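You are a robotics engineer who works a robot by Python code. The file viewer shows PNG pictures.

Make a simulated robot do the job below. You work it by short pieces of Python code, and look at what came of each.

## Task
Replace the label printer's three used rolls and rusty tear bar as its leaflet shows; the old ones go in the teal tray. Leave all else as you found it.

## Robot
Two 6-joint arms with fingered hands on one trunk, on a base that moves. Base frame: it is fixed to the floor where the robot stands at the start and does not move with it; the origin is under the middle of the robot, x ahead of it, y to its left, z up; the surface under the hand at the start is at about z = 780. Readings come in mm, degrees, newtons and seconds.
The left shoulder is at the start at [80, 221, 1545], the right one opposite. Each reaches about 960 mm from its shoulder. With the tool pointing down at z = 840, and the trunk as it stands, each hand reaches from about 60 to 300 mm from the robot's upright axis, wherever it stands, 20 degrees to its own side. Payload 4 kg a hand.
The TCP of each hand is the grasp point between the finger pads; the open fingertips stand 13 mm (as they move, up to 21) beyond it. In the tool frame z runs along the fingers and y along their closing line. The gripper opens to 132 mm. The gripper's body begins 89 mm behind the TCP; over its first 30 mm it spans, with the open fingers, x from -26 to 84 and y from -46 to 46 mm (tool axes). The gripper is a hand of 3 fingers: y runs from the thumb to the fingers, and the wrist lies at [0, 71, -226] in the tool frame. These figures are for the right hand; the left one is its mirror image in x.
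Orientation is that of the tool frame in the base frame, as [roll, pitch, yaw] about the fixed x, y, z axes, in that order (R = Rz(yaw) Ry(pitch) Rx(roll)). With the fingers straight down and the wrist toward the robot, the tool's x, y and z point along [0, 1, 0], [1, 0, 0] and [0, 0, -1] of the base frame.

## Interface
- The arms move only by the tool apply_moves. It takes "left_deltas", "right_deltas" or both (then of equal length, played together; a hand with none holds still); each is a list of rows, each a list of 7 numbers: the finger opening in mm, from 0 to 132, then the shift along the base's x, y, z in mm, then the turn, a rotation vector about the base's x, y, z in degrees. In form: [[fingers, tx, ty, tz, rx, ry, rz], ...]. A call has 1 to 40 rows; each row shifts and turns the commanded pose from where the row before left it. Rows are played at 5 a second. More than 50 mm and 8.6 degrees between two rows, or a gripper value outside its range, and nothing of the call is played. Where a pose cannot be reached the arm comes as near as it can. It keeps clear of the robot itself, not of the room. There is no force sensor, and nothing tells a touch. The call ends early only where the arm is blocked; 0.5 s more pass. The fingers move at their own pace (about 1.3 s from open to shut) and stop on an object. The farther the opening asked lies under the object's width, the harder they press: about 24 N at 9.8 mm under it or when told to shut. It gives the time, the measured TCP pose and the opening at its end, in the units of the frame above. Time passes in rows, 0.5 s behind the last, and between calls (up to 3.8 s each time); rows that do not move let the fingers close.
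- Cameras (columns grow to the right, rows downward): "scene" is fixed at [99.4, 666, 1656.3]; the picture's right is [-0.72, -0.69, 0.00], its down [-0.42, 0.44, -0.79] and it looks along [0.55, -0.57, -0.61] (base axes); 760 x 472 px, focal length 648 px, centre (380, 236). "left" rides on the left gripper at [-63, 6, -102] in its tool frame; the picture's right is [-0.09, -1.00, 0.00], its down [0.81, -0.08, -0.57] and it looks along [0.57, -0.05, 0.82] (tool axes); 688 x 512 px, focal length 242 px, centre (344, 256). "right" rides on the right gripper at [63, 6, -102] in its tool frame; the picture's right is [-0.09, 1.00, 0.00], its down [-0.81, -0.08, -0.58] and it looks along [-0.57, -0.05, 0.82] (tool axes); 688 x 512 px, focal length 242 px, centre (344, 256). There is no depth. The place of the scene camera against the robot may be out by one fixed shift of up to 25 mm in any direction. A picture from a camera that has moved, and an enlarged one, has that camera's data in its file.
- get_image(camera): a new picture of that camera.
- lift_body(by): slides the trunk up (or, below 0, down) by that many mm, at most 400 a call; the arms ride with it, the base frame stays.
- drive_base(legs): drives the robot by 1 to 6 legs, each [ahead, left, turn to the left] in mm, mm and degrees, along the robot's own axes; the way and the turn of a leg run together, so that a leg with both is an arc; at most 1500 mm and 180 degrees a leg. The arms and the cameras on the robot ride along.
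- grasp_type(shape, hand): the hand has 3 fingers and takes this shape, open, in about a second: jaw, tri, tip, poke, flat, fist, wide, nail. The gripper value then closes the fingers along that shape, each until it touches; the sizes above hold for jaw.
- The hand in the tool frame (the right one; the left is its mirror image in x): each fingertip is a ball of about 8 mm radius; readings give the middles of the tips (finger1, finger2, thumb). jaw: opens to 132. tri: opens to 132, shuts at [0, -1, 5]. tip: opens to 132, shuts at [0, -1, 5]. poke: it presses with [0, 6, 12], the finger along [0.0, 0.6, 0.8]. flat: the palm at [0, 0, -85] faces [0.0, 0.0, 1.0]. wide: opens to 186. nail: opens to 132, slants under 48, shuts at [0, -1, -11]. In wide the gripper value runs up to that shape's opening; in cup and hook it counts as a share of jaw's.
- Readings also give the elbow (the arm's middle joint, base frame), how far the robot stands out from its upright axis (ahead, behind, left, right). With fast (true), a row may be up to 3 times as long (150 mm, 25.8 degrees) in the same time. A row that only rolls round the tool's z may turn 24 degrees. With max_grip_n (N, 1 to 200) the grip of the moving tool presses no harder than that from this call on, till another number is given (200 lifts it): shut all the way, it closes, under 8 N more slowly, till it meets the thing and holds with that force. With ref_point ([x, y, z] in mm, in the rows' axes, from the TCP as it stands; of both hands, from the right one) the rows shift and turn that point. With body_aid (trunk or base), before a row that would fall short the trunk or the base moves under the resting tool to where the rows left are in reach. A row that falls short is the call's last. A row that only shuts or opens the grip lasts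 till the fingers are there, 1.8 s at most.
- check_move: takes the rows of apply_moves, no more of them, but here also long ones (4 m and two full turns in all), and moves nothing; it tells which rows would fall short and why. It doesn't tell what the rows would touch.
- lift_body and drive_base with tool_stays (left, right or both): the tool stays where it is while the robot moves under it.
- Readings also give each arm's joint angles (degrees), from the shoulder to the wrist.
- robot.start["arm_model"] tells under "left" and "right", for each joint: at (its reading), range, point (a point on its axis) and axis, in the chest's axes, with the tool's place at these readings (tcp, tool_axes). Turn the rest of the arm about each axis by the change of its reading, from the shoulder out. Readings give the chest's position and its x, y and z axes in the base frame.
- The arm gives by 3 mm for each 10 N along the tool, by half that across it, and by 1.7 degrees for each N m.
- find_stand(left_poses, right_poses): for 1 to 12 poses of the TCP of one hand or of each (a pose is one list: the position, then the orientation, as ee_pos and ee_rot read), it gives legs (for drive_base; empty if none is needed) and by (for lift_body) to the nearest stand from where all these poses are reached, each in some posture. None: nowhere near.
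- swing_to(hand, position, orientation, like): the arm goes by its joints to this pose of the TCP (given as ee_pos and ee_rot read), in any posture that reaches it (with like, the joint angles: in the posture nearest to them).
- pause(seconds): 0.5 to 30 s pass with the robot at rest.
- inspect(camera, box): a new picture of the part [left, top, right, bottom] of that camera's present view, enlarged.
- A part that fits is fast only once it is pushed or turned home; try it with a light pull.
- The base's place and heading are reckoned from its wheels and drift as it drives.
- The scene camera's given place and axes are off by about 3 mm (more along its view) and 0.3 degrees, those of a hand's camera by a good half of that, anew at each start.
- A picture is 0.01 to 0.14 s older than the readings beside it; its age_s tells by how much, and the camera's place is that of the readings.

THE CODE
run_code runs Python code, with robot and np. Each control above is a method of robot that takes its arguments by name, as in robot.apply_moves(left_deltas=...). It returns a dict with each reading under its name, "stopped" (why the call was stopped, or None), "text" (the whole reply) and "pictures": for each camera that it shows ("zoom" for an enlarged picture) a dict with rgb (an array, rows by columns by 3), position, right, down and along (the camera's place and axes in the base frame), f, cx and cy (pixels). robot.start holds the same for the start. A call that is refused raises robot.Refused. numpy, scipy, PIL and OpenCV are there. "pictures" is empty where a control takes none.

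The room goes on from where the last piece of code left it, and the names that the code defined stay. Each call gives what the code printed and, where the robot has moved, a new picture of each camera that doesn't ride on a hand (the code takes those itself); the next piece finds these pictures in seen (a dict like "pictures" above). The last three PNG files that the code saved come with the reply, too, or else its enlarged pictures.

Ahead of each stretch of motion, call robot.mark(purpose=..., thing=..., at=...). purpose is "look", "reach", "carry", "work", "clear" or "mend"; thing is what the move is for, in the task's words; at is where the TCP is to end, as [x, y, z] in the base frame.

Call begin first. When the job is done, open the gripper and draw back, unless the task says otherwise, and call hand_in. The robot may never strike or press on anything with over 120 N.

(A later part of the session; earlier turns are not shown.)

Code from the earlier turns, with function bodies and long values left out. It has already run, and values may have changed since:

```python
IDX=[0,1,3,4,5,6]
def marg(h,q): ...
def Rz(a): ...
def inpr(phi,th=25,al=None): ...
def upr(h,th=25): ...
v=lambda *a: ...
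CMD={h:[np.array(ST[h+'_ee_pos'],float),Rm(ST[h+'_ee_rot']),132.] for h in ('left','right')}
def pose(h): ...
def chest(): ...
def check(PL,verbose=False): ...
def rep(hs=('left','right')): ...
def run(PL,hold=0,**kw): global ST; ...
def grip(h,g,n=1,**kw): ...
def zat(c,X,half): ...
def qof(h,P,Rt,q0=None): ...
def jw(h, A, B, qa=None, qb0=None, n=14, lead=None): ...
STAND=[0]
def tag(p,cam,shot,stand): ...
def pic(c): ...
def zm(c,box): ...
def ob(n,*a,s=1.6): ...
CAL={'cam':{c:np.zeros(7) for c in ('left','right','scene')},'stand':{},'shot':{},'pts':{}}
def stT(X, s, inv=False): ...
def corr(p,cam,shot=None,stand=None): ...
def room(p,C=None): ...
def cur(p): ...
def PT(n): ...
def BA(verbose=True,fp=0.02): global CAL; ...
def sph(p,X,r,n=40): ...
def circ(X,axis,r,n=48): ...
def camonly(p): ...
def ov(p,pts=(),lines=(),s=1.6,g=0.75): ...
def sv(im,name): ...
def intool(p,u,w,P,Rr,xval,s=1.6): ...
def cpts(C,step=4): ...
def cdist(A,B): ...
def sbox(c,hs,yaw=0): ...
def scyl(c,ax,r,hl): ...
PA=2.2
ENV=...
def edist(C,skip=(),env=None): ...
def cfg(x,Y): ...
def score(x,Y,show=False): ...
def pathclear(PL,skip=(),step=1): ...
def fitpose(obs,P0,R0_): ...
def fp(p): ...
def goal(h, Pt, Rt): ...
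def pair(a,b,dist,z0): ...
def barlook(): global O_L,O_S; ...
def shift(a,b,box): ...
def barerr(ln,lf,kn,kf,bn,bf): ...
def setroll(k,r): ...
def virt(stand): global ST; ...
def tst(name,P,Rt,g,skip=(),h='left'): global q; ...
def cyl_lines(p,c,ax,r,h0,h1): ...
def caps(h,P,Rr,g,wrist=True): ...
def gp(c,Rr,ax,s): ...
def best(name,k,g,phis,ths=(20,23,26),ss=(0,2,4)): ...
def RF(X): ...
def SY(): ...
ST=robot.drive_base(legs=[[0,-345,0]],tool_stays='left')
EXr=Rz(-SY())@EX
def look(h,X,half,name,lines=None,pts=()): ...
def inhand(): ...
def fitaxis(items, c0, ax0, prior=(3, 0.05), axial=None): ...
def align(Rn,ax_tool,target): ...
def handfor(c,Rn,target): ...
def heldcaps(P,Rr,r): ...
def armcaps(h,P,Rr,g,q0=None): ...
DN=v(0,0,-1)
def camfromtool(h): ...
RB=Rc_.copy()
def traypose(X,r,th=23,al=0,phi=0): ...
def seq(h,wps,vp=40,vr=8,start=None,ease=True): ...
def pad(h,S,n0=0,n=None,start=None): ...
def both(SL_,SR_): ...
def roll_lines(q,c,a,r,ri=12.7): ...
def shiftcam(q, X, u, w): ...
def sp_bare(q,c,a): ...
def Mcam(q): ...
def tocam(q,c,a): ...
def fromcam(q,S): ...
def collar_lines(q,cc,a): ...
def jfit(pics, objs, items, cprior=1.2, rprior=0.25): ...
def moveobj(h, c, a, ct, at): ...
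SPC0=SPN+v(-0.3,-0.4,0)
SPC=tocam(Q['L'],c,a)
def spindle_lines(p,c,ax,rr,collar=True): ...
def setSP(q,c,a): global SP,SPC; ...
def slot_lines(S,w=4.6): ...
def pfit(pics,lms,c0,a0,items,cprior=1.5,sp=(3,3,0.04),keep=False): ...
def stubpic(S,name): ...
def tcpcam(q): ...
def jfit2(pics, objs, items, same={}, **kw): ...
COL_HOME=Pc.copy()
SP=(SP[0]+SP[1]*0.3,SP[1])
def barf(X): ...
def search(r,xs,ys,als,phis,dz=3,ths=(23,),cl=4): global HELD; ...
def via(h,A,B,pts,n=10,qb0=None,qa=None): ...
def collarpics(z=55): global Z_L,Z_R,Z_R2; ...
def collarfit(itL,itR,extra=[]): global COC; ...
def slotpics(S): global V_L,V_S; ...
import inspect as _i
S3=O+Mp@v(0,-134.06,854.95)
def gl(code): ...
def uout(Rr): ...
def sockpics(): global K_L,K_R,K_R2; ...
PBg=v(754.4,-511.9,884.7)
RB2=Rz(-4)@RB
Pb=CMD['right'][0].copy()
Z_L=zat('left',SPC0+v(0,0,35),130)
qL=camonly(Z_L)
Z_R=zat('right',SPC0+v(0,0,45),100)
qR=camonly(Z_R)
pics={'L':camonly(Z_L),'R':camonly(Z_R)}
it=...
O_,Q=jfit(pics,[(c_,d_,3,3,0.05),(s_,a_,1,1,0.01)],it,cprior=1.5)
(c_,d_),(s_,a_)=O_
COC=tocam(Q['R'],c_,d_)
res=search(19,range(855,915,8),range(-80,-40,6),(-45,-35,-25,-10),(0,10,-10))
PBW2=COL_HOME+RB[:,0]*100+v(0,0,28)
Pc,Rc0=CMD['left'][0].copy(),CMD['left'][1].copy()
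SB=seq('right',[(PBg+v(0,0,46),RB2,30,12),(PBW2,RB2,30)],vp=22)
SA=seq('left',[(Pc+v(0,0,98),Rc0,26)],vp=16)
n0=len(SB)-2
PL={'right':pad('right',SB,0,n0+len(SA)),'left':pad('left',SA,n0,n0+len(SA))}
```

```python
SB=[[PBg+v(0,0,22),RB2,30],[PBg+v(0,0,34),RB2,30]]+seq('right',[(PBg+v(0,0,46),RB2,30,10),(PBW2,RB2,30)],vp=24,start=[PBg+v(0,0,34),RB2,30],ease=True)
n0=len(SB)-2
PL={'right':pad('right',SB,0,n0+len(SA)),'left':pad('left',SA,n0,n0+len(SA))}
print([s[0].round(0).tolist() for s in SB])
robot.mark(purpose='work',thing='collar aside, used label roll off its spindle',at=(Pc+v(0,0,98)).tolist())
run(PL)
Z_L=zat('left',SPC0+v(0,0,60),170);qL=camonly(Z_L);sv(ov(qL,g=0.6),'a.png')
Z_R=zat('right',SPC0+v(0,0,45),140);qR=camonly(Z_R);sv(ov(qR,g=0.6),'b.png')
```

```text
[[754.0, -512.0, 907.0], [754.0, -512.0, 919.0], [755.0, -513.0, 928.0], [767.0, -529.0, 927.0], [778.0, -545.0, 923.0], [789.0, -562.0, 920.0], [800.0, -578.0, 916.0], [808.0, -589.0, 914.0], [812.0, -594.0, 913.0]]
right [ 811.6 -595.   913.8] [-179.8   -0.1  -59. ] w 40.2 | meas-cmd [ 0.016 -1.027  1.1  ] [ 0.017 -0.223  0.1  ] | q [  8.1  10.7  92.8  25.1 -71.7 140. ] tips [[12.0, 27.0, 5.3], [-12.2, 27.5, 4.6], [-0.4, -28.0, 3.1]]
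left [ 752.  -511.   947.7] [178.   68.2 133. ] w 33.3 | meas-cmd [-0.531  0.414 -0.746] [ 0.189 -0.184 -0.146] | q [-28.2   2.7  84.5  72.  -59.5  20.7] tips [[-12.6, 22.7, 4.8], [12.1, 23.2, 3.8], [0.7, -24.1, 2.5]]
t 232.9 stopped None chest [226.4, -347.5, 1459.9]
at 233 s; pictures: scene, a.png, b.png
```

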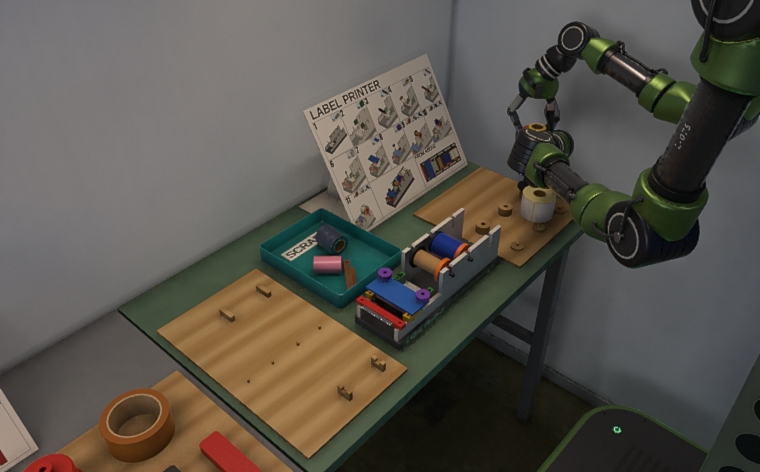

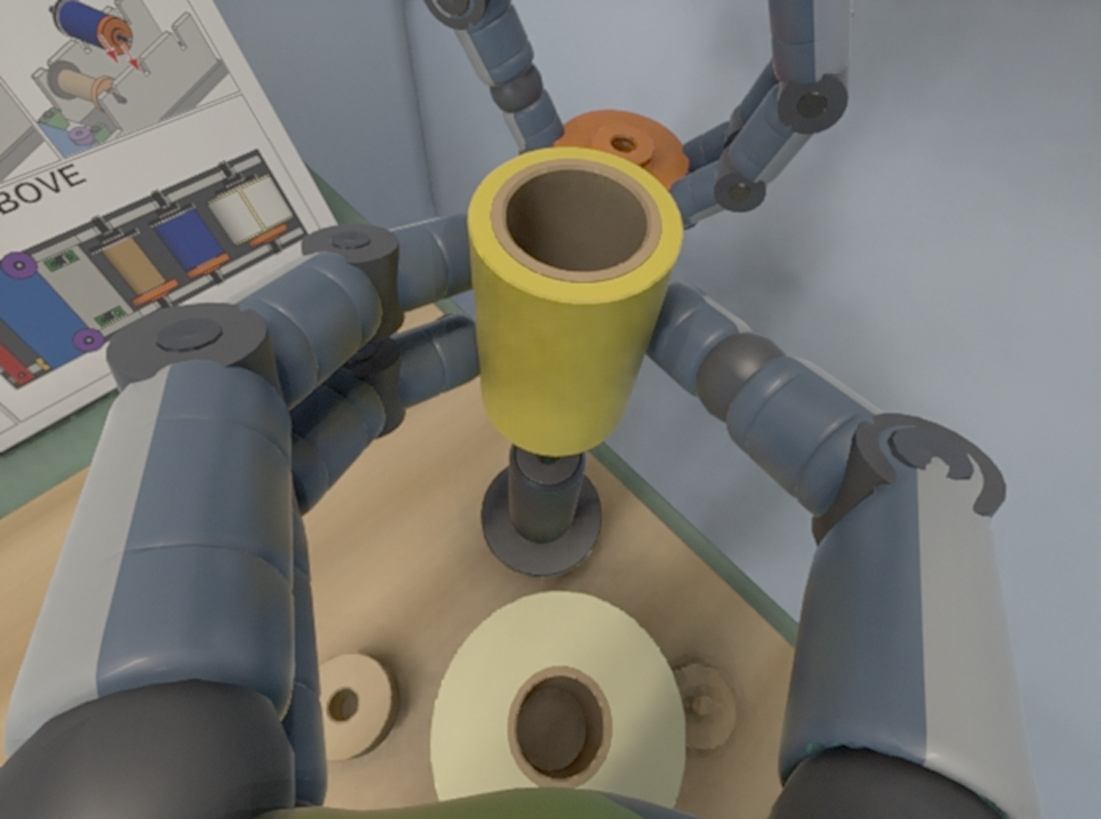

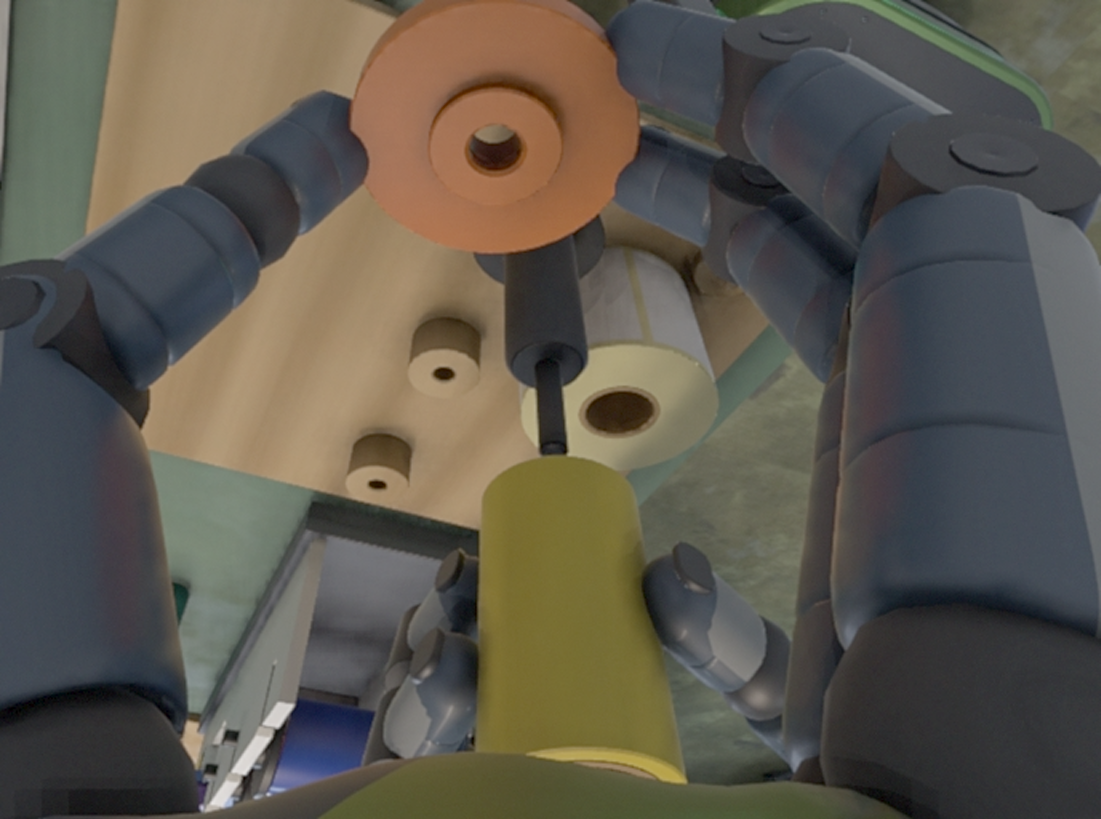

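```python
pics={'L':camonly(Z_L),'R':camonly(Z_R)}
y_,b_=fromcam(pics['L'],SPC);W0=RF(v(697.8,-464.4,815))
it=[('L',0,482,518,'circ',27.8,23.9),('L',0,602,520,'circ',27.8,23.9),('L',0,540,573,'circ',27.8,23.9),('L',0,511,462,'circ',-28.5,11.9),('L',0,584,465,'circ',-28.5,11.9),('L',0,547,484,'circ',-28.5,11.9),
('R',0,553,448,'pt',-57.3,0),('R',0,508,360,'circ',-28.5,11.9),('R',0,587,358,'circ',-28.5,11.9),('R',0,548,387,'circ',-28.5,11.9),('R',0,475,252,'circ',27.8,23.9),('R',0,606,232,'circ',27.8,23.9),
('L',1,431,735,'circ',-27.7,37.3),('L',1,685,735,'circ',-27.7,37.3),('L',1,560,591,'circ',-27.7,37.3),('L',1,560,726,'pt',-27.7,0),('R',1,523,400,'circ',-27.7,37.3),('R',1,718,400,'circ',-27.7,37.3),('R',1,620,344,'circ',-27.7,37.3),('R',1,620,470,'circ',-27.7,37.3),('R',1,620,411,'pt',-27.7,0),('R',1,630,247,'circ',27.7,37.3),
('L',2,468,220,'circ',-27.7,19),('L',2,683,228,'circ',-27.7,19),('L',2,576,147,'circ',-27.7,19),('L',2,574,303,'circ',-27.7,19),('L',2,556,453,'circ',27.7,19),('R',2,555,456,'circ',27.7,19),('R',2,600,748,'circ',-27.7,19),('R',2,478,700,'side',-20,19),('R',2,674,700,'side',-20,19),('R',2,481,520,'side',20,19),('R',2,639,520,'side',20,19)]
O_,Q=jfit(pics,[(SPC0,DN,1.0,0.3,0.03),(W0,DN,3,1,0.001),(y_,b_,2,2,0.03)],it,cprior=1.5)
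(s_,a_),(WC,_),(y_,b_)=O_;print('spindle',s_,a_,'white',WC,W0,'yellow',y_,b_)
setSP(Q['L'],y_,b_)
ENV['spin']=scyl(stT(SPC0+v(0,0,0),CAL['stand'][STAND[0]]),DN,12,28.5);ENV['spin_t']=scyl(stT(SPC0,CAL['stand'][STAND[0]]),DN,4,57.3);ENV['spin_f']=scyl(stT(SPC0-v(0,0,30.3),CAL['stand'][STAND[0]]),DN,24,2.5)
res=search(19,range(871,890,4),range(-72,-58,3),(-45,-40,-35),(0,5))
for r_ in res[:6]: print(r_)
```

```text
res [-1. -0.  0.  2.  1. -1. -0. -0. -1. -1. -2. -1. -0. -0. -0.  1. -0. -1.  1. -0.  0.  1. -1.  1. -1. -3. -2.  1.  0. -0. -2.  0. -0. -1. -2. -1.] cam shifts [-0.4  2.   0.7  1.5 -0.4  0.8]
spindle [ 754.043 -512.387  847.519] [-0.011  0.004 -1.   ] white [ 696.857 -467.279  814.943] [ 697.33  -467.928  815.   ] yellow [ 753.553 -511.753  946.617] [ 0.004  0.02  -1.   ]
SP (array([-0.391,  0.144,  2.689]), array([0.933, 0.004, 0.361]))
(7.5, 875, -66, 23, -45, 0, (7.9, 'trayR', 'fa_dip'), (4.5, 'oldbar', 'held'), 45, array([   8.,   16.,   65.,  -14.,  -37., -127.]))
(7.2, 875, -63, 23, -40, 0, (7.7, 'oldbar', 'th_dist'), (4.2, 'oldbar', 'held'), 54, array([   7.,   16.,   65.,  -20.,  -38., -118.]))
(7.0, 879, -69, 23, -45, 5, (7.0, 'old1', 'th_dip'), (4.4, 'oldbar', 'held'), 42, array([   9.,   19.,   61.,   -9.,  -40., -130.]))
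(6.9, 871, -63, 23, -40, 0, (6.9, 'trayN', 'fb_mid'), (6.1, 'oldbar', 'held'), 54, array([   8.,   15.,   66.,  -20.,  -39., -118.]))
(6.7, 879, -63, 23, -35, 0, (6.7, 'trayR', 'fa_dip'), (3.7, 'oldbar', 'held'), 62, array([   6.,   16.,   64.,  -26.,  -41., -109.]))
(6.6, 875, -63, 23, -35, 0, (6.6, 'old2', 'th_dip'), (5.0, 'oldbar', 'held'), 63, array([   6.,   15.,   65.,  -26.,  -41., -109.]))
at 233 s; pictures: none, as the robot has not moved
```

```python
Pt,Rt=traypose((875,-64),19,23,-40,0)
Rt=align(Rt,SP[1],(Rt@SP[1])*v(1,1,0)/np.linalg.norm((Rt@SP[1])[:2]));Pt=RF(v(875,-64,782+19+1.0))-Rt@SP[0]
print(Pt,Rt@SP[1])
Pc,Rc0=CMD['left'][0].copy(),CMD['left'][1].copy()
A_=(Pc,Rc0,26);B_=(Pt+v(0,0,62),Rt,26)
W=via('left',A_,B_,[(775,-400,958),(835,-200,935)],n=12,qb0=np.array([0,7,0,16,65,-20,-38,-118.])[-7:] if False else None)
qb=qof('left',B_[0],B_[1],np.array([0,30,0,40,-50,-60,-105.]));print(qb,IDX)
W=via('left',A_,B_,[(775,-400,958),(835,-200,935)],n=12,qb0=qb)
S_=seq('left',W[:-1]+[(B_[0],Rt,26,20),(Pt+v(0,0,5),Rt,26)],vp=42,vr=8.3)
PL={'left':S_};check(PL);pathclear(PL)
q=np.array(ST['left_joint angles'])
for s in S_:
    Cs,q,m=armcaps('left',s[0],s[1],s[2],q);print(s[0],q[IDX].round(0),edist(Cs)[:2])
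```

```text
[877.814 -68.666 804.649] [ 0.764 -0.645 -0.   ]
[   6.714   14.351    0.      76.965  -18.052  -50.206 -122.634] [0, 1, 3, 4, 5, 6]
left 27 rows; min margin 50.5 end [   6.71    16.129   64.818  -21.539  -40.443 -117.693]
every row is in reach
left fingertips at the last pose, as now bent (base frame): [[855.0, -79.0, 800.0], [872.0, -93.0, 809.0], [894.0, -50.0, 806.0]]
{'left': (6.5, 'oldbar', 'held', 26), 'arms': (np.float64(68.9), 'th_dist', 'fb_pip', 0)}
[ 754.267 -502.079  949.405] [-27.   2.  85.  70. -60.  18.] [(15.5, 'spin_t', 'held'), (44.1, 'spin', 'held')]
[ 757.738 -483.409  951.323] [-26.   1.  87.  67. -59.  12.] [(19.8, 'spin_t', 'held'), (45.3, 'spin', 'held')]
[ 761.328 -464.658  953.138] [-24.  -1.  89.  63. -59.   6.] [(35.9, 'spin_t', 'held'), (52.9, 'spin', 'held')]
[ 765.08  -445.814  954.807] [-22.  -2.  90.  60. -59.   0.] [(48.0, 'spin_t', 'th_dist'), (63.8, 'spin', 'th_dip')]
[ 769.02  -426.899  956.293] [-20.  -3.  91.  56. -60.  -6.] [(63.3, 'spin_t', 'th_dip'), (73.1, 'spin', 'th_dip')]
[ 773.304 -407.879  957.439] [-17.  -4.  92.  53. -60. -13.] [(66.4, 'wallN', 'ball'), (78.3, 'white', 'th_pip')]
[ 777.798 -388.808  958.347] [-15.  -5.  93.  50. -60. -20.] [(51.2, 'wallN', 'ball'), (82.3, 'wallF', 'ball')]
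[ 782.765 -369.651  958.704] [-12.  -5.  93.  47. -61. -27.] [(40.0, 'wallN', 'ball'), (68.5, 'wallF', 'ball')]
[ 787.882 -350.484  958.786] [ -9.  -5.  94.  44. -61. -34.] [(35.4, 'wallN', 'ball'), (58.4, 'wallF', 'ball')]
[ 793.394 -331.326  958.117] [ -6.  -5.  94.  41. -62. -42.] [(37.3, 'wallN', 'ball'), (45.3, 'wallF', 'th_prox')]
[ 798.998 -312.195  957.137] [ -4.  -4.  94.  38. -62. -49.] [(29.0, 'wallF', 'th_prox'), (41.3, 'wallN', 'ball')]
[ 804.866 -293.193  955.211] [ -1.  -3.  94.  35. -63. -56.] [(21.1, 'wallF', 'th_pip'), (40.1, 'roll2', 'ball')]
[ 810.776 -274.255  952.933] [  1.  -2.  94.  32. -63. -63.] [(26.2, 'wallF', 'th_pip'), (35.0, 'fla2', 'ball')]
[ 816.804 -255.57   949.522] [  3.  -1.  93.  29. -63. -70.] [(34.2, 'wallF', 'th_pip'), (34.9, 'fla2', 'ball')]
[ 822.827 -236.986  945.712] [  5.   0.  93.  26. -62. -77.] [(40.2, 'fla2', 'ball'), (41.6, 'roll2', 'ball')]
[ 828.817 -218.784  940.591] [  7.   1.  92.  22. -62. -83.] [(44.3, 'roll2', 'cam'), (47.3, 'fla2', 'cam')]
[ 834.761 -200.711  935.041] [  8.   3.  92.  19. -61. -89.] [(38.8, 'roll2', 'cam'), (39.4, 'fla2', 'cam')]
[ 840.54  -183.122  928.074] [  9.   4.  91.  15. -60. -95.] [(39.3, 'fla2', 'cam'), (40.1, 'roll2', 'cam')]
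[ 846.274 -165.648  920.759] [   9.    5.   90.   11.  -59. -100.] [(35.0, 'fla1', 'cam'), (41.3, 'wallF', 'cam')]
[ 851.838 -148.605  912.291] [   9.    7.   89.    7.  -58. -105.] [(33.9, 'fla1', 'cam'), (39.9, 'wallF', 'cam')]
[ 857.37  -131.641  903.599] [   9.    8.   87.    2.  -56. -110.] [(39.2, 'fla1', 'cam'), (39.6, 'wallF', 'cam')]
[ 862.779 -115.001  894.155] [   9.   10.   85.   -3.  -55. -114.] [(42.9, 'wallF', 'cam'), (48.8, 'fla1', 'cam')]
[868.17  -98.406 884.611] [   8.   11.   83.   -8.  -53. -118.] [(49.1, 'trayR', 'held'), (50.7, 'wallF', 'cam')]
[873.482 -82.025 874.717] [   7.   13.   80.  -13.  -52. -121.] [(41.9, 'trayR', 'held'), (46.2, 'old1', 'th_dist')]
[877.781 -68.767 850.709] [   7.   15.   74.  -19.  -48. -121.] [(23.5, 'old1', 'held'), (30.4, 'trayR', 'held')]
[877.814 -68.666 821.967] [   7.   16.   68.  -21.  -43. -119.] [(15.6, 'trayR', 'fa_dist'), (15.8, 'old1', 'held')]
[877.814 -68.666 809.649] [   7.   16.   65.  -22.  -40. -118.] [(6.5, 'oldbar', 'held'), (8.3, 'table', 'held')]
at 233 s; pictures: scene
```

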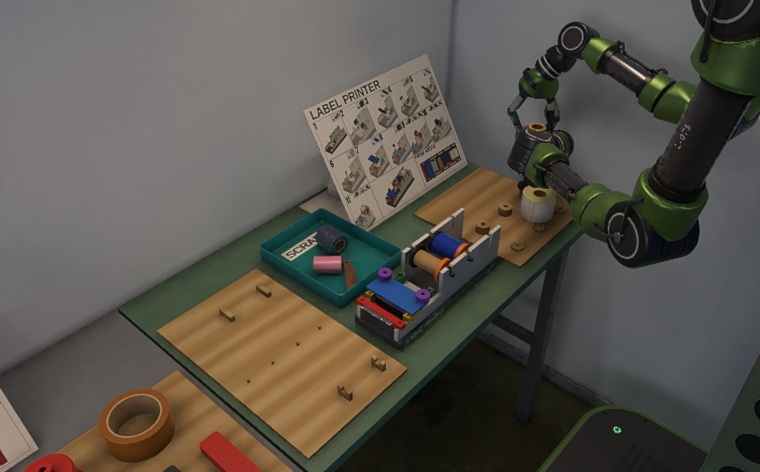

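```python
S_=S_[:-2]+[[Pt+v(0,0,z),Rt,26] for z in (26,12,5)]
robot.mark(purpose='carry',thing='used label roll, into the teal tray',at=Pt.tolist())
run({'left':S_})
Z_L=zat('left',Pt,190);qL=camonly(Z_L);y_,b_=fromcam(qL,SPC);print('roll by readings',y_,b_)
sv(ov(qL,[],[circ(y_-b_*27.7,b_,19),circ(y_+b_*27.7,b_,19)],g=0.6),'a.png')
Z_S=zat('scene',v(900,-20,800),55);sv(ov(cur(Z_S),[],[circ(y_-b_*27.7,b_,19),circ(y_+b_*27.7,b_,19)],g=0.6),'b.png')
```

```text
left [876.6 -69.4 809.2] [-179.9  -21.   -40.2] w 33.4 | meas-cmd [-1.214 -0.734 -0.449] [ 0.153  0.047 -0.164] | q [   6.7   15.1   66.4  -21.4  -40.8 -118.1] tips [[-12.6, 22.7, 4.8], [11.4, 24.4, 4.0], [0.7, -24.1, 2.5]]
t 239.0 stopped None chest [226.9, -348.1, 1460.8]
roll by readings [876.813 -70.087 804.826] [ 0.76  -0.649 -0.003]
at 239 s; pictures: scene, a.png, b.png
```

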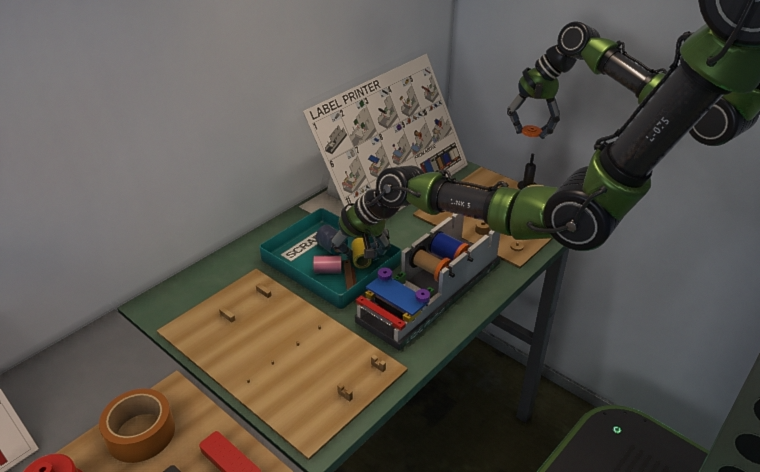

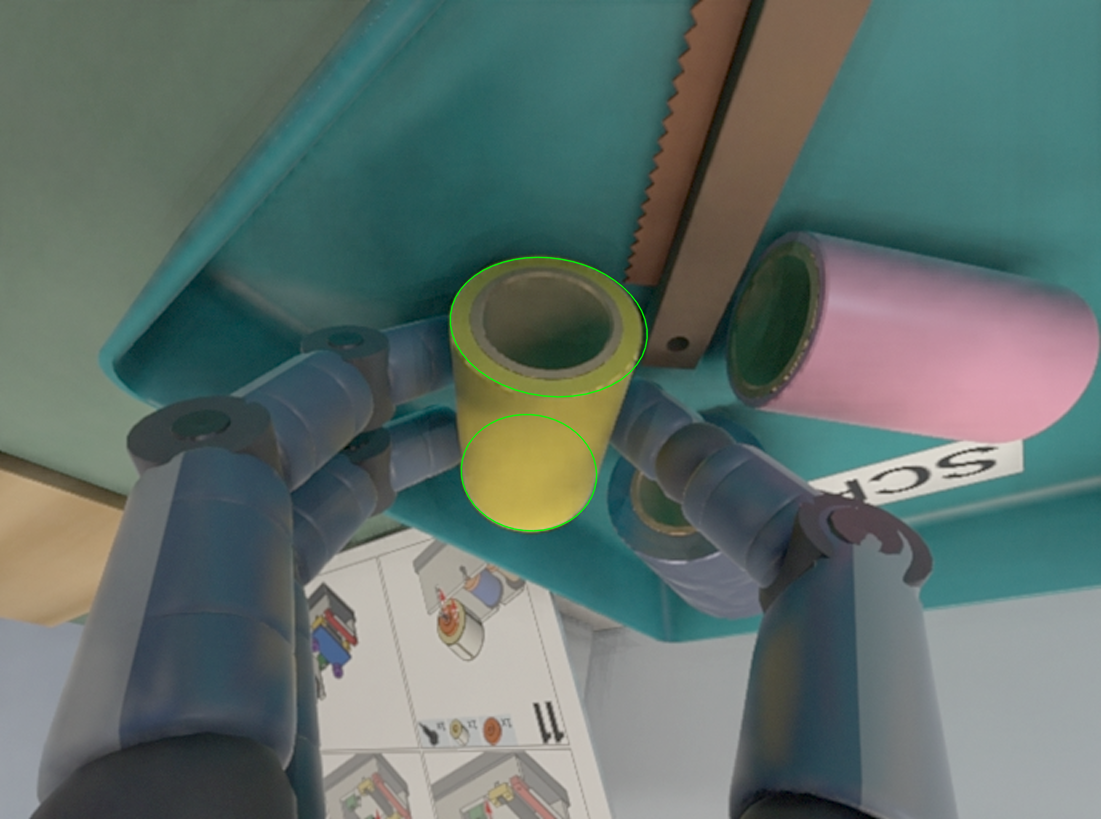

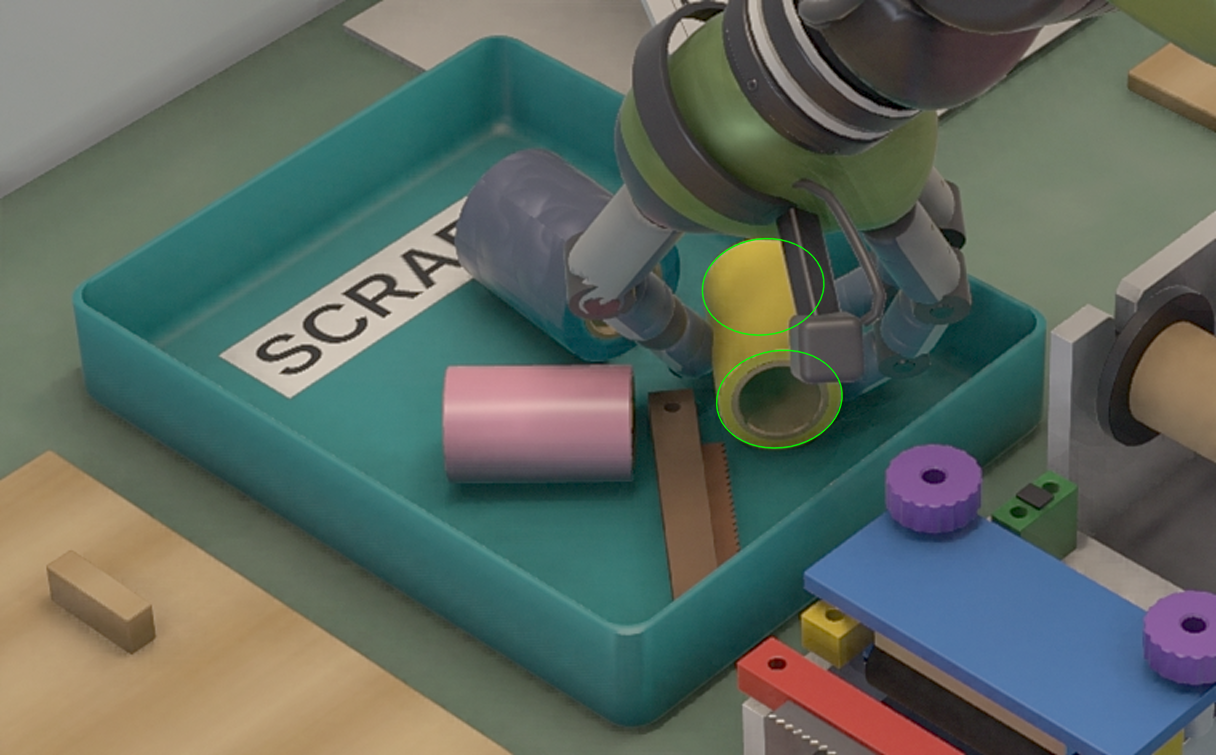

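```python
HELD=[None]
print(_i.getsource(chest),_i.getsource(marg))
print(robot.start['arm_model']['left'])
qs=np.array([-34.6,1.8,0,86.5,-58.5,-102.9,-54.5])
for th in (20,23,26):
  for dep in (3.5,0,):
    for phi in (-25,-30,-35,-40,-45):
        Rt_=inpr(phi,th,PA-SY());Pt_=S3+EXr*(-2)-Rt_[:,2]*dep
        out=[]
        for g in (72,80):
            Cs,q,m=armcaps('left',Pt_,Rt_,g,qs);out.append((g,edist(Cs)[:2]))
        print(th,dep,phi,q[IDX].round(0),round(m,1),out)
```

```text
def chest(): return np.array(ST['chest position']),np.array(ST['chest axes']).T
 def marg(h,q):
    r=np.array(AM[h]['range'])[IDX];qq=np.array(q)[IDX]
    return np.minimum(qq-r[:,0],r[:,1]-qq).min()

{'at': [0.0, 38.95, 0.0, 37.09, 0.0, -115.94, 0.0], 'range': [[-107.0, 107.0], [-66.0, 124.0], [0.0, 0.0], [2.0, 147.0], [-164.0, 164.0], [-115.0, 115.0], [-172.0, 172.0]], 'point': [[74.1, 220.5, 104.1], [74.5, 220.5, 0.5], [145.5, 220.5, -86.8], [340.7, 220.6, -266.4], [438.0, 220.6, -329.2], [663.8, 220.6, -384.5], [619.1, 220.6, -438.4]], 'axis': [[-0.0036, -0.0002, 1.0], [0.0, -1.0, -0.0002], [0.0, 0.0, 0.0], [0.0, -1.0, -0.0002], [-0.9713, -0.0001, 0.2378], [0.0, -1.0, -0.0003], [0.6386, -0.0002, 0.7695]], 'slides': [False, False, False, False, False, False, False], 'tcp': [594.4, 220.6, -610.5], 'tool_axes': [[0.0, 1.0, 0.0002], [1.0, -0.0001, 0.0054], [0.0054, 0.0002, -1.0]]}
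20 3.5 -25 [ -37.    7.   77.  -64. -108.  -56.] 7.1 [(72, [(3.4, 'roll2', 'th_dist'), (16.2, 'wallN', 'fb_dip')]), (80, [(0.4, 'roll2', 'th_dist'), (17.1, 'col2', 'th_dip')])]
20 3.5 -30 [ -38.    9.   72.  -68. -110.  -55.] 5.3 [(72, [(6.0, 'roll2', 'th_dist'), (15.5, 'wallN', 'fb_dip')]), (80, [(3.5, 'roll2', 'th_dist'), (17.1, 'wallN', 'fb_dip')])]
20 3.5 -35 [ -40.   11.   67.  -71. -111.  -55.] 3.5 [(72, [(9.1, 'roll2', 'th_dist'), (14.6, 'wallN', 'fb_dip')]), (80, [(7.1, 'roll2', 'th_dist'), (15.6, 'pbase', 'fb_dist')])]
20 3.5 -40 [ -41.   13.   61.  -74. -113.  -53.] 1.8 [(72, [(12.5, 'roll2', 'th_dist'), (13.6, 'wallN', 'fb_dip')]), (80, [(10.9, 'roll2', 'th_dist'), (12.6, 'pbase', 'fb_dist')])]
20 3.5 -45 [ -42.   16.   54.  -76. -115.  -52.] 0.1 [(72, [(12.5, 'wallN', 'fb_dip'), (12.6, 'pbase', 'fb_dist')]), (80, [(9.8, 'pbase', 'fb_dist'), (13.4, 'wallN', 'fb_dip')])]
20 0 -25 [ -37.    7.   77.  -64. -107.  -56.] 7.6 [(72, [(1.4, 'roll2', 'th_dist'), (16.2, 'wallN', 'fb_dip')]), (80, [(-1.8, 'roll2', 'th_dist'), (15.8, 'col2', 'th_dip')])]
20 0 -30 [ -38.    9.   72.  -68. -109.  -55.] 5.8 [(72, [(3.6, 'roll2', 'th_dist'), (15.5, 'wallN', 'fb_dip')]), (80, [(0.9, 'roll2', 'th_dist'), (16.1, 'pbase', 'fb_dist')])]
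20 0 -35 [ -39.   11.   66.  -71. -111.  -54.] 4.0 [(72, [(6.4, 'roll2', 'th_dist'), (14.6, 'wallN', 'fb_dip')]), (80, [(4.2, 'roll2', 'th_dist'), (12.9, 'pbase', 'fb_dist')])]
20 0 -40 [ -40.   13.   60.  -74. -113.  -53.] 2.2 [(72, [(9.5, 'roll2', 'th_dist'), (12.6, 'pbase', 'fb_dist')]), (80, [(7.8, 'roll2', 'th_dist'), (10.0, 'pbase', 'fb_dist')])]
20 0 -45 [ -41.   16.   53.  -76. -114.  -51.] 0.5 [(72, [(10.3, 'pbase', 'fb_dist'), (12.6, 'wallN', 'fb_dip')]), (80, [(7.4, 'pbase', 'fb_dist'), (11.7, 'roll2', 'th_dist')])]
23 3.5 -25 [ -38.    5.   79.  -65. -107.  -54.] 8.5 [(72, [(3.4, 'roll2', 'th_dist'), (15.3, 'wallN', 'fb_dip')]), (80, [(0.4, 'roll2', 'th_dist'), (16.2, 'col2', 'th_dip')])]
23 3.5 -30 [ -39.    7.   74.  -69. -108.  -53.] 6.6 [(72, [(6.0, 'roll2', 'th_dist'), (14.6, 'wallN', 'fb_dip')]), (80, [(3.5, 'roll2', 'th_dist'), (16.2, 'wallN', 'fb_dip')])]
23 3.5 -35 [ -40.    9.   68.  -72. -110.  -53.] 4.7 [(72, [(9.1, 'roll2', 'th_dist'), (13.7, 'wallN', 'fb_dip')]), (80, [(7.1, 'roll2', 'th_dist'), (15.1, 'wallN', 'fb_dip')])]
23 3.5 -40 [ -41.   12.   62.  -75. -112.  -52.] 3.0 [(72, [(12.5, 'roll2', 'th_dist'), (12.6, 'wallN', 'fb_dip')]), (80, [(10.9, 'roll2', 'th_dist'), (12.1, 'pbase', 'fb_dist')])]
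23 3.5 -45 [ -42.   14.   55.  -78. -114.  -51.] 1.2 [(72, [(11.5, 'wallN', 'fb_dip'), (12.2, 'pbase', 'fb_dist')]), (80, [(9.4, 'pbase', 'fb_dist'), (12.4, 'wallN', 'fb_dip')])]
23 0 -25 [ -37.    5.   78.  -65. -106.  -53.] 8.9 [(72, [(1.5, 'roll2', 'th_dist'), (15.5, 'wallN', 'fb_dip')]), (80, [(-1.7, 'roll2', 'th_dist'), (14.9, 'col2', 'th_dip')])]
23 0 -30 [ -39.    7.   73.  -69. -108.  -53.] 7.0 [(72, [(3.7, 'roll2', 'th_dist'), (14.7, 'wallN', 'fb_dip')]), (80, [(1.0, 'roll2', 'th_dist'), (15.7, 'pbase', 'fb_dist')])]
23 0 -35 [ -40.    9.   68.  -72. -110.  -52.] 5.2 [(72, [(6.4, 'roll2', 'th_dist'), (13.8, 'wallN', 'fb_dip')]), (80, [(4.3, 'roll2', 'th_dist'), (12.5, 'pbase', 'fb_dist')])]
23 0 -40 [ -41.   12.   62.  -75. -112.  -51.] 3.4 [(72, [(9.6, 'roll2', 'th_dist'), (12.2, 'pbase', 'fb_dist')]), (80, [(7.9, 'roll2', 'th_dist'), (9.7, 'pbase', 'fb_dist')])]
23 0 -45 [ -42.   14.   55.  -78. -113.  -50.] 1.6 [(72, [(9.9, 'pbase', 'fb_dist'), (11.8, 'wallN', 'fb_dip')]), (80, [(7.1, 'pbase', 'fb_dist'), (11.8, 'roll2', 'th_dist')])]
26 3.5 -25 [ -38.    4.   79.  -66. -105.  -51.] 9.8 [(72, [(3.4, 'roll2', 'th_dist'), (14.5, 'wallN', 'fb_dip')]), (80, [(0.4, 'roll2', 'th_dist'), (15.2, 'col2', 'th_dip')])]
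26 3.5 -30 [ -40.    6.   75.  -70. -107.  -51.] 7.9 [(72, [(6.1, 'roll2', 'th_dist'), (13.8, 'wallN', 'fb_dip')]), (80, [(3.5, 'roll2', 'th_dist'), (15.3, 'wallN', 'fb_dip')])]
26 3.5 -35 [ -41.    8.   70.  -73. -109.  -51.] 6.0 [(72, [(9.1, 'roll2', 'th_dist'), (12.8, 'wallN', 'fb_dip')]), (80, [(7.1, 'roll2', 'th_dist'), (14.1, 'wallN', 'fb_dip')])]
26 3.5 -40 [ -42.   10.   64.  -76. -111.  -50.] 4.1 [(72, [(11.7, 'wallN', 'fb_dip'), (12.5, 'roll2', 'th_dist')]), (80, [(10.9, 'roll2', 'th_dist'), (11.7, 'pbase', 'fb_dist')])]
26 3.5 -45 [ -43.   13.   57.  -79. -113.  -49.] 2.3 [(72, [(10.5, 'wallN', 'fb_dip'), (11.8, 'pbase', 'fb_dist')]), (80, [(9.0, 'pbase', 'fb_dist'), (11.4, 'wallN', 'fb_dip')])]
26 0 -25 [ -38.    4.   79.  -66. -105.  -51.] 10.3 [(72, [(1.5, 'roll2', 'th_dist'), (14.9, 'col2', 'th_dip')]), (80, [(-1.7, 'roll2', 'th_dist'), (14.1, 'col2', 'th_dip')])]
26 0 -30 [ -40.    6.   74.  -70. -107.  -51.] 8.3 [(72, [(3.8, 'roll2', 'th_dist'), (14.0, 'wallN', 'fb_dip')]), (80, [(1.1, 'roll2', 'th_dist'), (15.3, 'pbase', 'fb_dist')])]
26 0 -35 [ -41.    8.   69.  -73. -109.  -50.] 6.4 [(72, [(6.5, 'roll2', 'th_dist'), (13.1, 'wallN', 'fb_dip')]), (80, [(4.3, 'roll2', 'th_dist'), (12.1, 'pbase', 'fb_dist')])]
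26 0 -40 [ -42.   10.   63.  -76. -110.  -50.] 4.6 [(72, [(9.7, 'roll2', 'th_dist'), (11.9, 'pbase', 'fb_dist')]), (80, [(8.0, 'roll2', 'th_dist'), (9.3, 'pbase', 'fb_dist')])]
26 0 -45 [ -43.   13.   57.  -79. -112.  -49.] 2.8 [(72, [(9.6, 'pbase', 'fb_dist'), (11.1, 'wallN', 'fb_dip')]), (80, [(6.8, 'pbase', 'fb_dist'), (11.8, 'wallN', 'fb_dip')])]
at 239 s; pictures: none, as the robot has not moved
```

```python
Rt_=inpr(-33,23,PA-SY());Pt_=S3+EXr*(-2)-Rt_[:,2]*2
for dz in (-80,-40,0,30,60,80):
    q=qof('left',Pt_+v(0,0,dz),Rt_,qs);print(dz,q[IDX].round(0),round(marg('left',q),1))
qw=np.array([-28,8,0,60,83,-55,-1.])
for h in (30,15,0,-10,-20,-30,-45):
    Rw=upr(h,23);Pw=WC+v(0,0,2)-Rw[:,2]*2
    out=[]
    for g in (72,90):
        Cs,q,m=armcaps('left',Pw,Rw,g,qw);out.append((g,edist(Cs,('white',))[:2]))
    q2=qof('left',Pw+v(0,0,120),Rw,q)
    print(h,q[IDX].round(0),q2[IDX].round(0),round(m,1),out)
```

```text
-80 [ -40.   16.   45.  -66. -103.  -36.] 12.3
-40 [ -40.   11.   59.  -68. -107.  -45.] 8.5
0 [ -40.    8.   70.  -71. -109.  -53.] 5.7
30 [ -40.    7.   77.  -73. -111.  -58.] 3.9
60 [ -40.    6.   83.  -75. -113.  -64.] 2.4
80 [ -40.    6.   87.  -76. -113.  -67.] 1.6
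30 [-65.  18.  41.  87.  49.  42.] [-65.   7.  77. 108.  53.   8.] 39.0 [(72, [(1.5, 'spin_f', 'th_dist'), (3.9, 'peg2', 'fa_dist')]), (90, [(-3.6, 'spin_f', 'th_dist'), (-1.5, 'pin2', 'fa_dist')])]
15 [-62.   7.  57.  81.  33.  38.] [-62.  -1.  87. 115.  36.  -3.] 45.1 [(72, [(1.7, 'pin2', 'fa_dip'), (6.3, 'peg2', 'fa_dist')]), (90, [(1.8, 'pin2', 'fa_dip'), (5.3, 'peg2', 'fa_dist')])]
0 [-56.  -1.  65.  60.  14.  50.] [-55.  -8.  94. 138.  19. -31.] 51.5 [(72, [(6.0, 'pin2', 'fa_dip'), (9.2, 'peg2', 'fa_dip')]), (90, [(8.0, 'pin2', 'fa_dip'), (9.4, 'peg2', 'fa_dip')])]
-10 [-49.  -4.  69. 159.  -8. -54.] [-49. -10.  97. 192.  14. -87.] 5.3 [(72, [(9.7, 'rboard', 'fa_dist'), (11.5, 'peg2', 'fa_dip')]), (90, [(9.7, 'rboard', 'fa_dist'), (13.2, 'peg2', 'fa_dip')])]
-20 [-42.  -5.  70. 108. -20. -10.] [-42. -12.  98.  54. -24.  48.] 56.1 [(72, [(9.7, 'rboard', 'fa_dist'), (12.1, 'pin3', 'th_dip')]), (90, [(9.7, 'rboard', 'fa_dist'), (12.5, 'pin3', 'th_dist')])]
-30 [-35.  -4.  69.  95. -36.  -3.] [-35. -11.  97.  67. -39.  31.] 61.7 [(72, [(9.6, 'pin3', 'th_dist'), (9.7, 'rboard', 'fa_dist')]), (90, [(6.3, 'sock2', 'fa_dist'), (8.5, 'pin3', 'th_dist')])]
-45 [-26.  -0.  65.  85. -58.  -4.] [-26.  -7.  94.  72. -62.  21.] 57.3 [(72, [(5.3, 'sock2', 'fa_dist'), (8.2, 'pin3', 'th_dist')]), (90, [(-3.0, 'sock2', 'fa_dist'), (7.0, 'pin3', 'th_dist')])]
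at 239 s; pictures: none, as the robot has not moved
```

```python
for h in (-23,-35,-45):
    Rw=upr(h,23);Pw=SPC0+v(0,0,2)-Rw[:,2]*2;CA=caps('left',Pw,Rw,72)
    print(h,[cdist(CA,caps('right',PBg+v(0,0,dz),RB2,g)) for dz,g in ((3,41),(3,52),(12,20))])
Rw=upr(-23,23);Pw=WC+v(0,0,2)-Rw[:,2]*2
Pc,Rc0=CMD['left'][0].copy(),CMD['left'][1].copy()
Pd=Pc+v(0,0,-4)
ENV['old3']=scyl(stT(y_-v(0,0,4),CAL['stand'][STAND[0]]),b_,19,27.7)
u_=-Rc0[:,2];u_=u_-b_*(u_@b_);u_/=np.linalg.norm(u_)
hb=-Rw[:,2]*v(1,1,0);hb/=np.linalg.norm(hb)
A_=(Pd+u_*55,Rc0,46);B_=(Pw+hb*22+v(0,0,62),Rw,90)
qb=qof('left',B_[0],B_[1],np.array([-42,-8,0,80,80,-24,20.]));print(qb)
W=via('left',A_,B_,[(835,-190,940),(745,-370,950)],n=12,qb0=qb)
wps=[(A_[0],Rc0,46,20)]+W[:-1]+[(B_[0],Rw,90,20),(Pw+hb*6+v(0,0,14),Rw,90,6)]
S_=seq('left',wps,vp=42,vr=8.3,start=[Pd,Rc0,46])
PL={'left':S_};check(PL);pathclear(PL)
q=np.array(ST['left_joint angles'])
for s in S_:
    Cs,q,m=armcaps('left',s[0],s[1],s[2],q);print(s[0],round(s[2]),q[IDX].round(0),edist(Cs)[:2])
```

```text
-23 [(np.float64(15.7), 'th_dip', 'fa_dist'), (np.float64(12.2), 'th_dip', 'fa_dist'), (np.float64(21.5), 'cam', 'fb_prox')]
-35 [(np.float64(14.1), 'fb_dist', 'th_dist'), (np.float64(11.9), 'fb_dist', 'th_dist'), (np.float64(26.8), 'fb_dist', 'th_dist')]
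-45 [(np.float64(12.6), 'fb_dist', 'th_dist'), (np.float64(9.9), 'fb_dist', 'th_dist'), (np.float64(25.8), 'fb_dist', 'th_dist')]
[-41.416 -12.385   0.     88.469  78.199 -23.412  20.543]
left 30 rows; min margin 50.0 end [-40.447  -6.915  74.652  97.111 -24.003  -0.402]
every row is in reach
left fingertips at the last pose, as now bent (base frame): [[707.0, -445.0, 840.0], [698.0, -440.0, 818.0], [682.0, -486.0, 829.0]]
{'left': (7.1, 'old3', 'fb_dist', 0), 'arms': (np.float64(136.3), 'cam', 'elbow', 26)}
[877.812 -68.757 826.056] 46 [   7.   15.   69.  -20.  -43. -119.] [(7.1, 'old3', 'fb_dist'), (13.3, 'trayR', 'fa_dist')]
[876.072 -74.164 864.181] 47 [   7.   14.   77.  -16.  -49. -122.] [(34.4, 'old1', 'th_dist'), (37.5, 'old3', 'th_dist')]
[871.139 -89.101 876.206] 48 [   8.   12.   81.   -9.  -50. -121.] [(42.2, 'old3', 'th_dist'), (44.7, 'trayR', 'fb_dist')]
[ 866.135 -104.107  887.542] 50 [  10.   10.   84.   -2.  -51. -119.] [(43.5, 'wallF', 'cam'), (49.5, 'old3', 'th_dist')]
[ 860.963 -119.259  898.388] 52 [  10.    8.   86.    4.  -51. -117.] [(36.1, 'wallF', 'cam'), (42.2, 'fla1', 'cam')]
[ 855.693 -134.516  909.003] 54 [  11.    7.   87.   10.  -52. -114.] [(32.4, 'fla1', 'cam'), (32.4, 'wallF', 'cam')]
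[ 850.03 -150.16  918.6 ] 55 [  11.    5.   89.   15.  -53. -110.] [(26.2, 'fla1', 'cam'), (32.1, 'wallF', 'cam')]
[ 844.283 -165.897  927.997] 57 [  11.    4.   90.   20.  -53. -106.] [(26.1, 'fla1', 'cam'), (33.2, 'wallF', 'cam')]
[ 837.901 -182.289  935.818] 59 [  11.    2.   90.   24.  -53. -102.] [(32.0, 'fla2', 'cam'), (32.6, 'roll2', 'cam')]
[ 831.463 -198.733  943.495] 61 [ 10.   0.  91.  28. -53. -97.] [(28.8, 'roll2', 'cam'), (30.6, 'fla2', 'cam')]
[ 824.289 -215.818  949.208] 62 [  9.  -1.  91.  32. -53. -91.] [(32.4, 'roll2', 'cam'), (36.7, 'fla1', 'ball')]
[ 817.042 -232.962  954.712] 64 [  7.  -3.  92.  36. -53. -86.] [(30.6, 'fla2', 'ball'), (31.5, 'roll2', 'ball')]
[ 809.231 -250.24   958.258] 66 [  5.  -4.  92.  39. -52. -80.] [(23.6, 'roll2', 'ball'), (23.7, 'fla2', 'ball')]
[ 801.283 -267.541  961.304] 67 [  3.  -6.  93.  42. -51. -73.] [(18.8, 'wallF', 'th_pip'), (21.0, 'roll2', 'ball')]
[ 792.992 -284.57   962.705] 69 [  0.  -8.  93.  44. -49. -66.] [(12.4, 'wallF', 'th_pip'), (24.4, 'roll2', 'ball')]
[ 784.501 -301.42   963.111] 71 [ -3.  -9.  93.  47. -48. -59.] [(15.8, 'wallF', 'th_pip'), (18.3, 'wallN', 'ball')]
[ 775.842 -317.846  962.34 ] 72 [ -7. -10.  93.  50. -46. -52.] [(13.1, 'wallN', 'ball'), (36.6, 'wallF', 'th_pip')]
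[ 766.96  -333.667  959.941] 74 [-10. -11.  93.  52. -43. -45.] [(10.8, 'wallN', 'ball'), (62.2, 'wallF', 'th_pip')]
[ 758.026 -349.189  956.97 ] 76 [-14. -12.  93.  54. -41. -38.] [(15.5, 'wallN', 'ball'), (78.3, 'wallF', 'ball')]
[ 748.896 -363.437  951.62 ] 77 [-18. -13.  93.  56. -39. -30.] [(28.6, 'wallN', 'ball'), (70.9, 'white', 'th_dip')]
[ 739.76  -377.623  946.168] 79 [-22. -14.  93.  59. -36. -23.] [(46.3, 'wallN', 'ball'), (57.3, 'white', 'th_dip')]
[ 730.507 -390.311  938.352] 81 [-25. -14.  93.  61. -34. -16.] [(48.2, 'white', 'th_dip'), (59.6, 'wallN', 'ball')]
[ 721.242 -402.823  930.265] 82 [-29. -14.  92.  64. -31.  -9.] [(44.8, 'white', 'th_dip'), (68.3, 'spin', 'th_dist')]
[ 711.935 -414.549  920.995] 84 [-32. -14.  92.  66. -29.  -3.] [(42.2, 'white', 'th_dip'), (62.7, 'spin', 'th_dist')]
[ 702.61  -425.853  911.101] 85 [-35. -14.  91.  69. -27.   4.] [(39.6, 'white', 'th_dip'), (61.3, 'spin', 'th_dist')]
[ 693.283 -436.936  900.904] 87 [-37. -13.  90.  72. -26.  10.] [(36.3, 'white', 'th_dist'), (63.8, 'spin', 'th_dist')]
[ 683.96  -447.606  890.157] 88 [-40. -13.  89.  75. -24.  16.] [(31.6, 'white', 'th_dist'), (69.2, 'spin', 'th_dist')]
[ 678.252 -458.784  870.517] 90 [-41. -11.  86.  82. -23.  16.] [(17.8, 'white', 'fa_dist'), (55.3, 'sock2', 'fa_dist')]
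[ 686.075 -462.702  843.34 ] 90 [-41.  -8.  78.  92. -24.   5.] [(7.8, 'white', 'th_dist'), (29.7, 'sock2', 'fa_dist')]
[ 689.639 -464.215  831.724] 90 [-40.  -7.  75.  97. -24.  -0.] [(7.3, 'white', 'th_dist'), (20.4, 'sock2', 'fa_dist')]
at 239 s; pictures: scene
```

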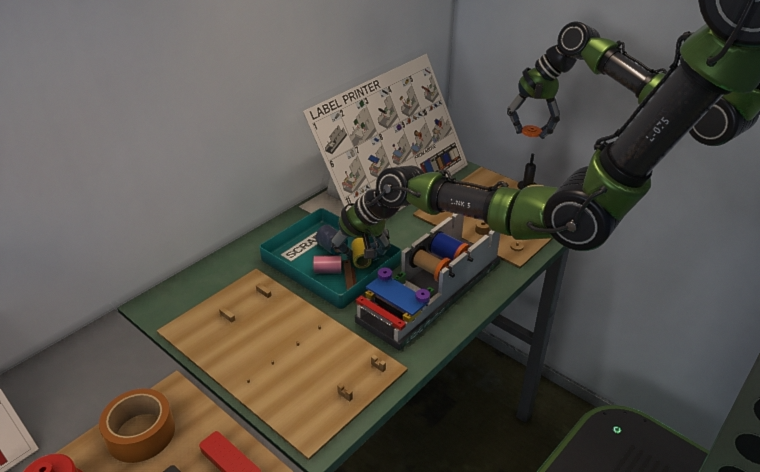

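```python
W=via('left',A_,B_,[(835,-190,950),(745,-370,966)],n=12,qb0=qb)
wps=[(A_[0],Rc0,46,20)]+W[:-1]+[(B_[0],Rw,90,20),(Pw+hb*6+v(0,0,14),Rw,90,6)]
S_=seq('left',wps,vp=42,vr=8.3,start=[Pd,Rc0,46])
S_=[[Pd+u_*8,Rc0,46]]+S_+[[Pw+hb*1.5+v(0,0,4),Rw,90],[Pw+v(0.5,0,0.8),Rw,90]]
PL={'left':S_};pathclear({'left':S_[3:]},skip=('white',));print(len(S_))
robot.mark(purpose='carry',thing='used label roll, into the teal tray',at=Pd.tolist())
run({'left':[[Pd,Rc0,26]]})
robot.mark(purpose='clear',thing='used label roll in the teal tray',at=Pd.tolist())
grip('left',46)
robot.mark(purpose='reach',thing='new white label roll',at=Pw.tolist())
run(PL)
Z_L=zat('left',WC+v(0,0,15),190);qL=camonly(Z_L)
sv(ov(qL,[],[circ(WC-DN*27.7,DN,37.3),circ(WC-DN*27.7,DN,12.8)],g=0.7),'a.png')
Z_S=zat('scene',v(900,-20,800),55);sv(ov(cur(Z_S),g=0.6),'b.png')
Z_R=zat('right',WC+v(20,-20,20),100);sv(ov(camonly(Z_R),g=0.6),'c.png')
print('tcp by cam',tcpcam(qL),'ideal',Pw)
```

```text
{'left': (10.5, 'rboard', 'fa_dist', 29), 'arms': (np.float64(134.7), 'cam', 'elbow', 24)}
33
left [876.7 -68.6 804.7] [180.  -21.  -40.2] w 34.1 | meas-cmd [-1.114  0.066 -0.949] [ 0.082  0.107 -0.2  ] | q [   6.7   15.5   65.4  -21.6  -40.2 -117.8] tips [[-11.4, 23.8, 4.9], [11.4, 24.4, 4.0], [0.1, -22.8, 2.8]]
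t 239.8 stopped None chest [226.7, -347.8, 1460.1]
left [876.5 -68.6 804.4] [-179.9  -21.   -40.2] w 44.5 | meas-cmd [-1.314  0.066 -1.249] [ 0.153  0.047 -0.164] | q [   6.7   15.5   65.3  -21.8  -40.1 -117.7] tips [[-12.1, 31.0, 5.1], [12.2, 30.8, 5.7], [0.2, -30.4, 3.7]]
t 241.3 stopped None chest [226.5, -347.8, 1460.6]
left [ 696.5 -465.8  818.3] [179.2  67.1 156.3] w 89.0 | meas-cmd [ 0.838  0.76  -0.224] [ 0.247 -0.215  0.037] | q [-40.3  -5.4  70.9 101.6 -24.4  -5.8] tips [[-11.6, 53.2, 5.7], [11.9, 53.3, 5.2], [0.4, -53.7, 3.8]]
t 248.5 stopped None chest [226.6, -347.1, 1460.5]
tcp by cam [ 695.048 -465.927  818.662] ideal [ 695.162 -466.56   817.724]
at 249 s; pictures: scene, a.png, b.png, c.png
```

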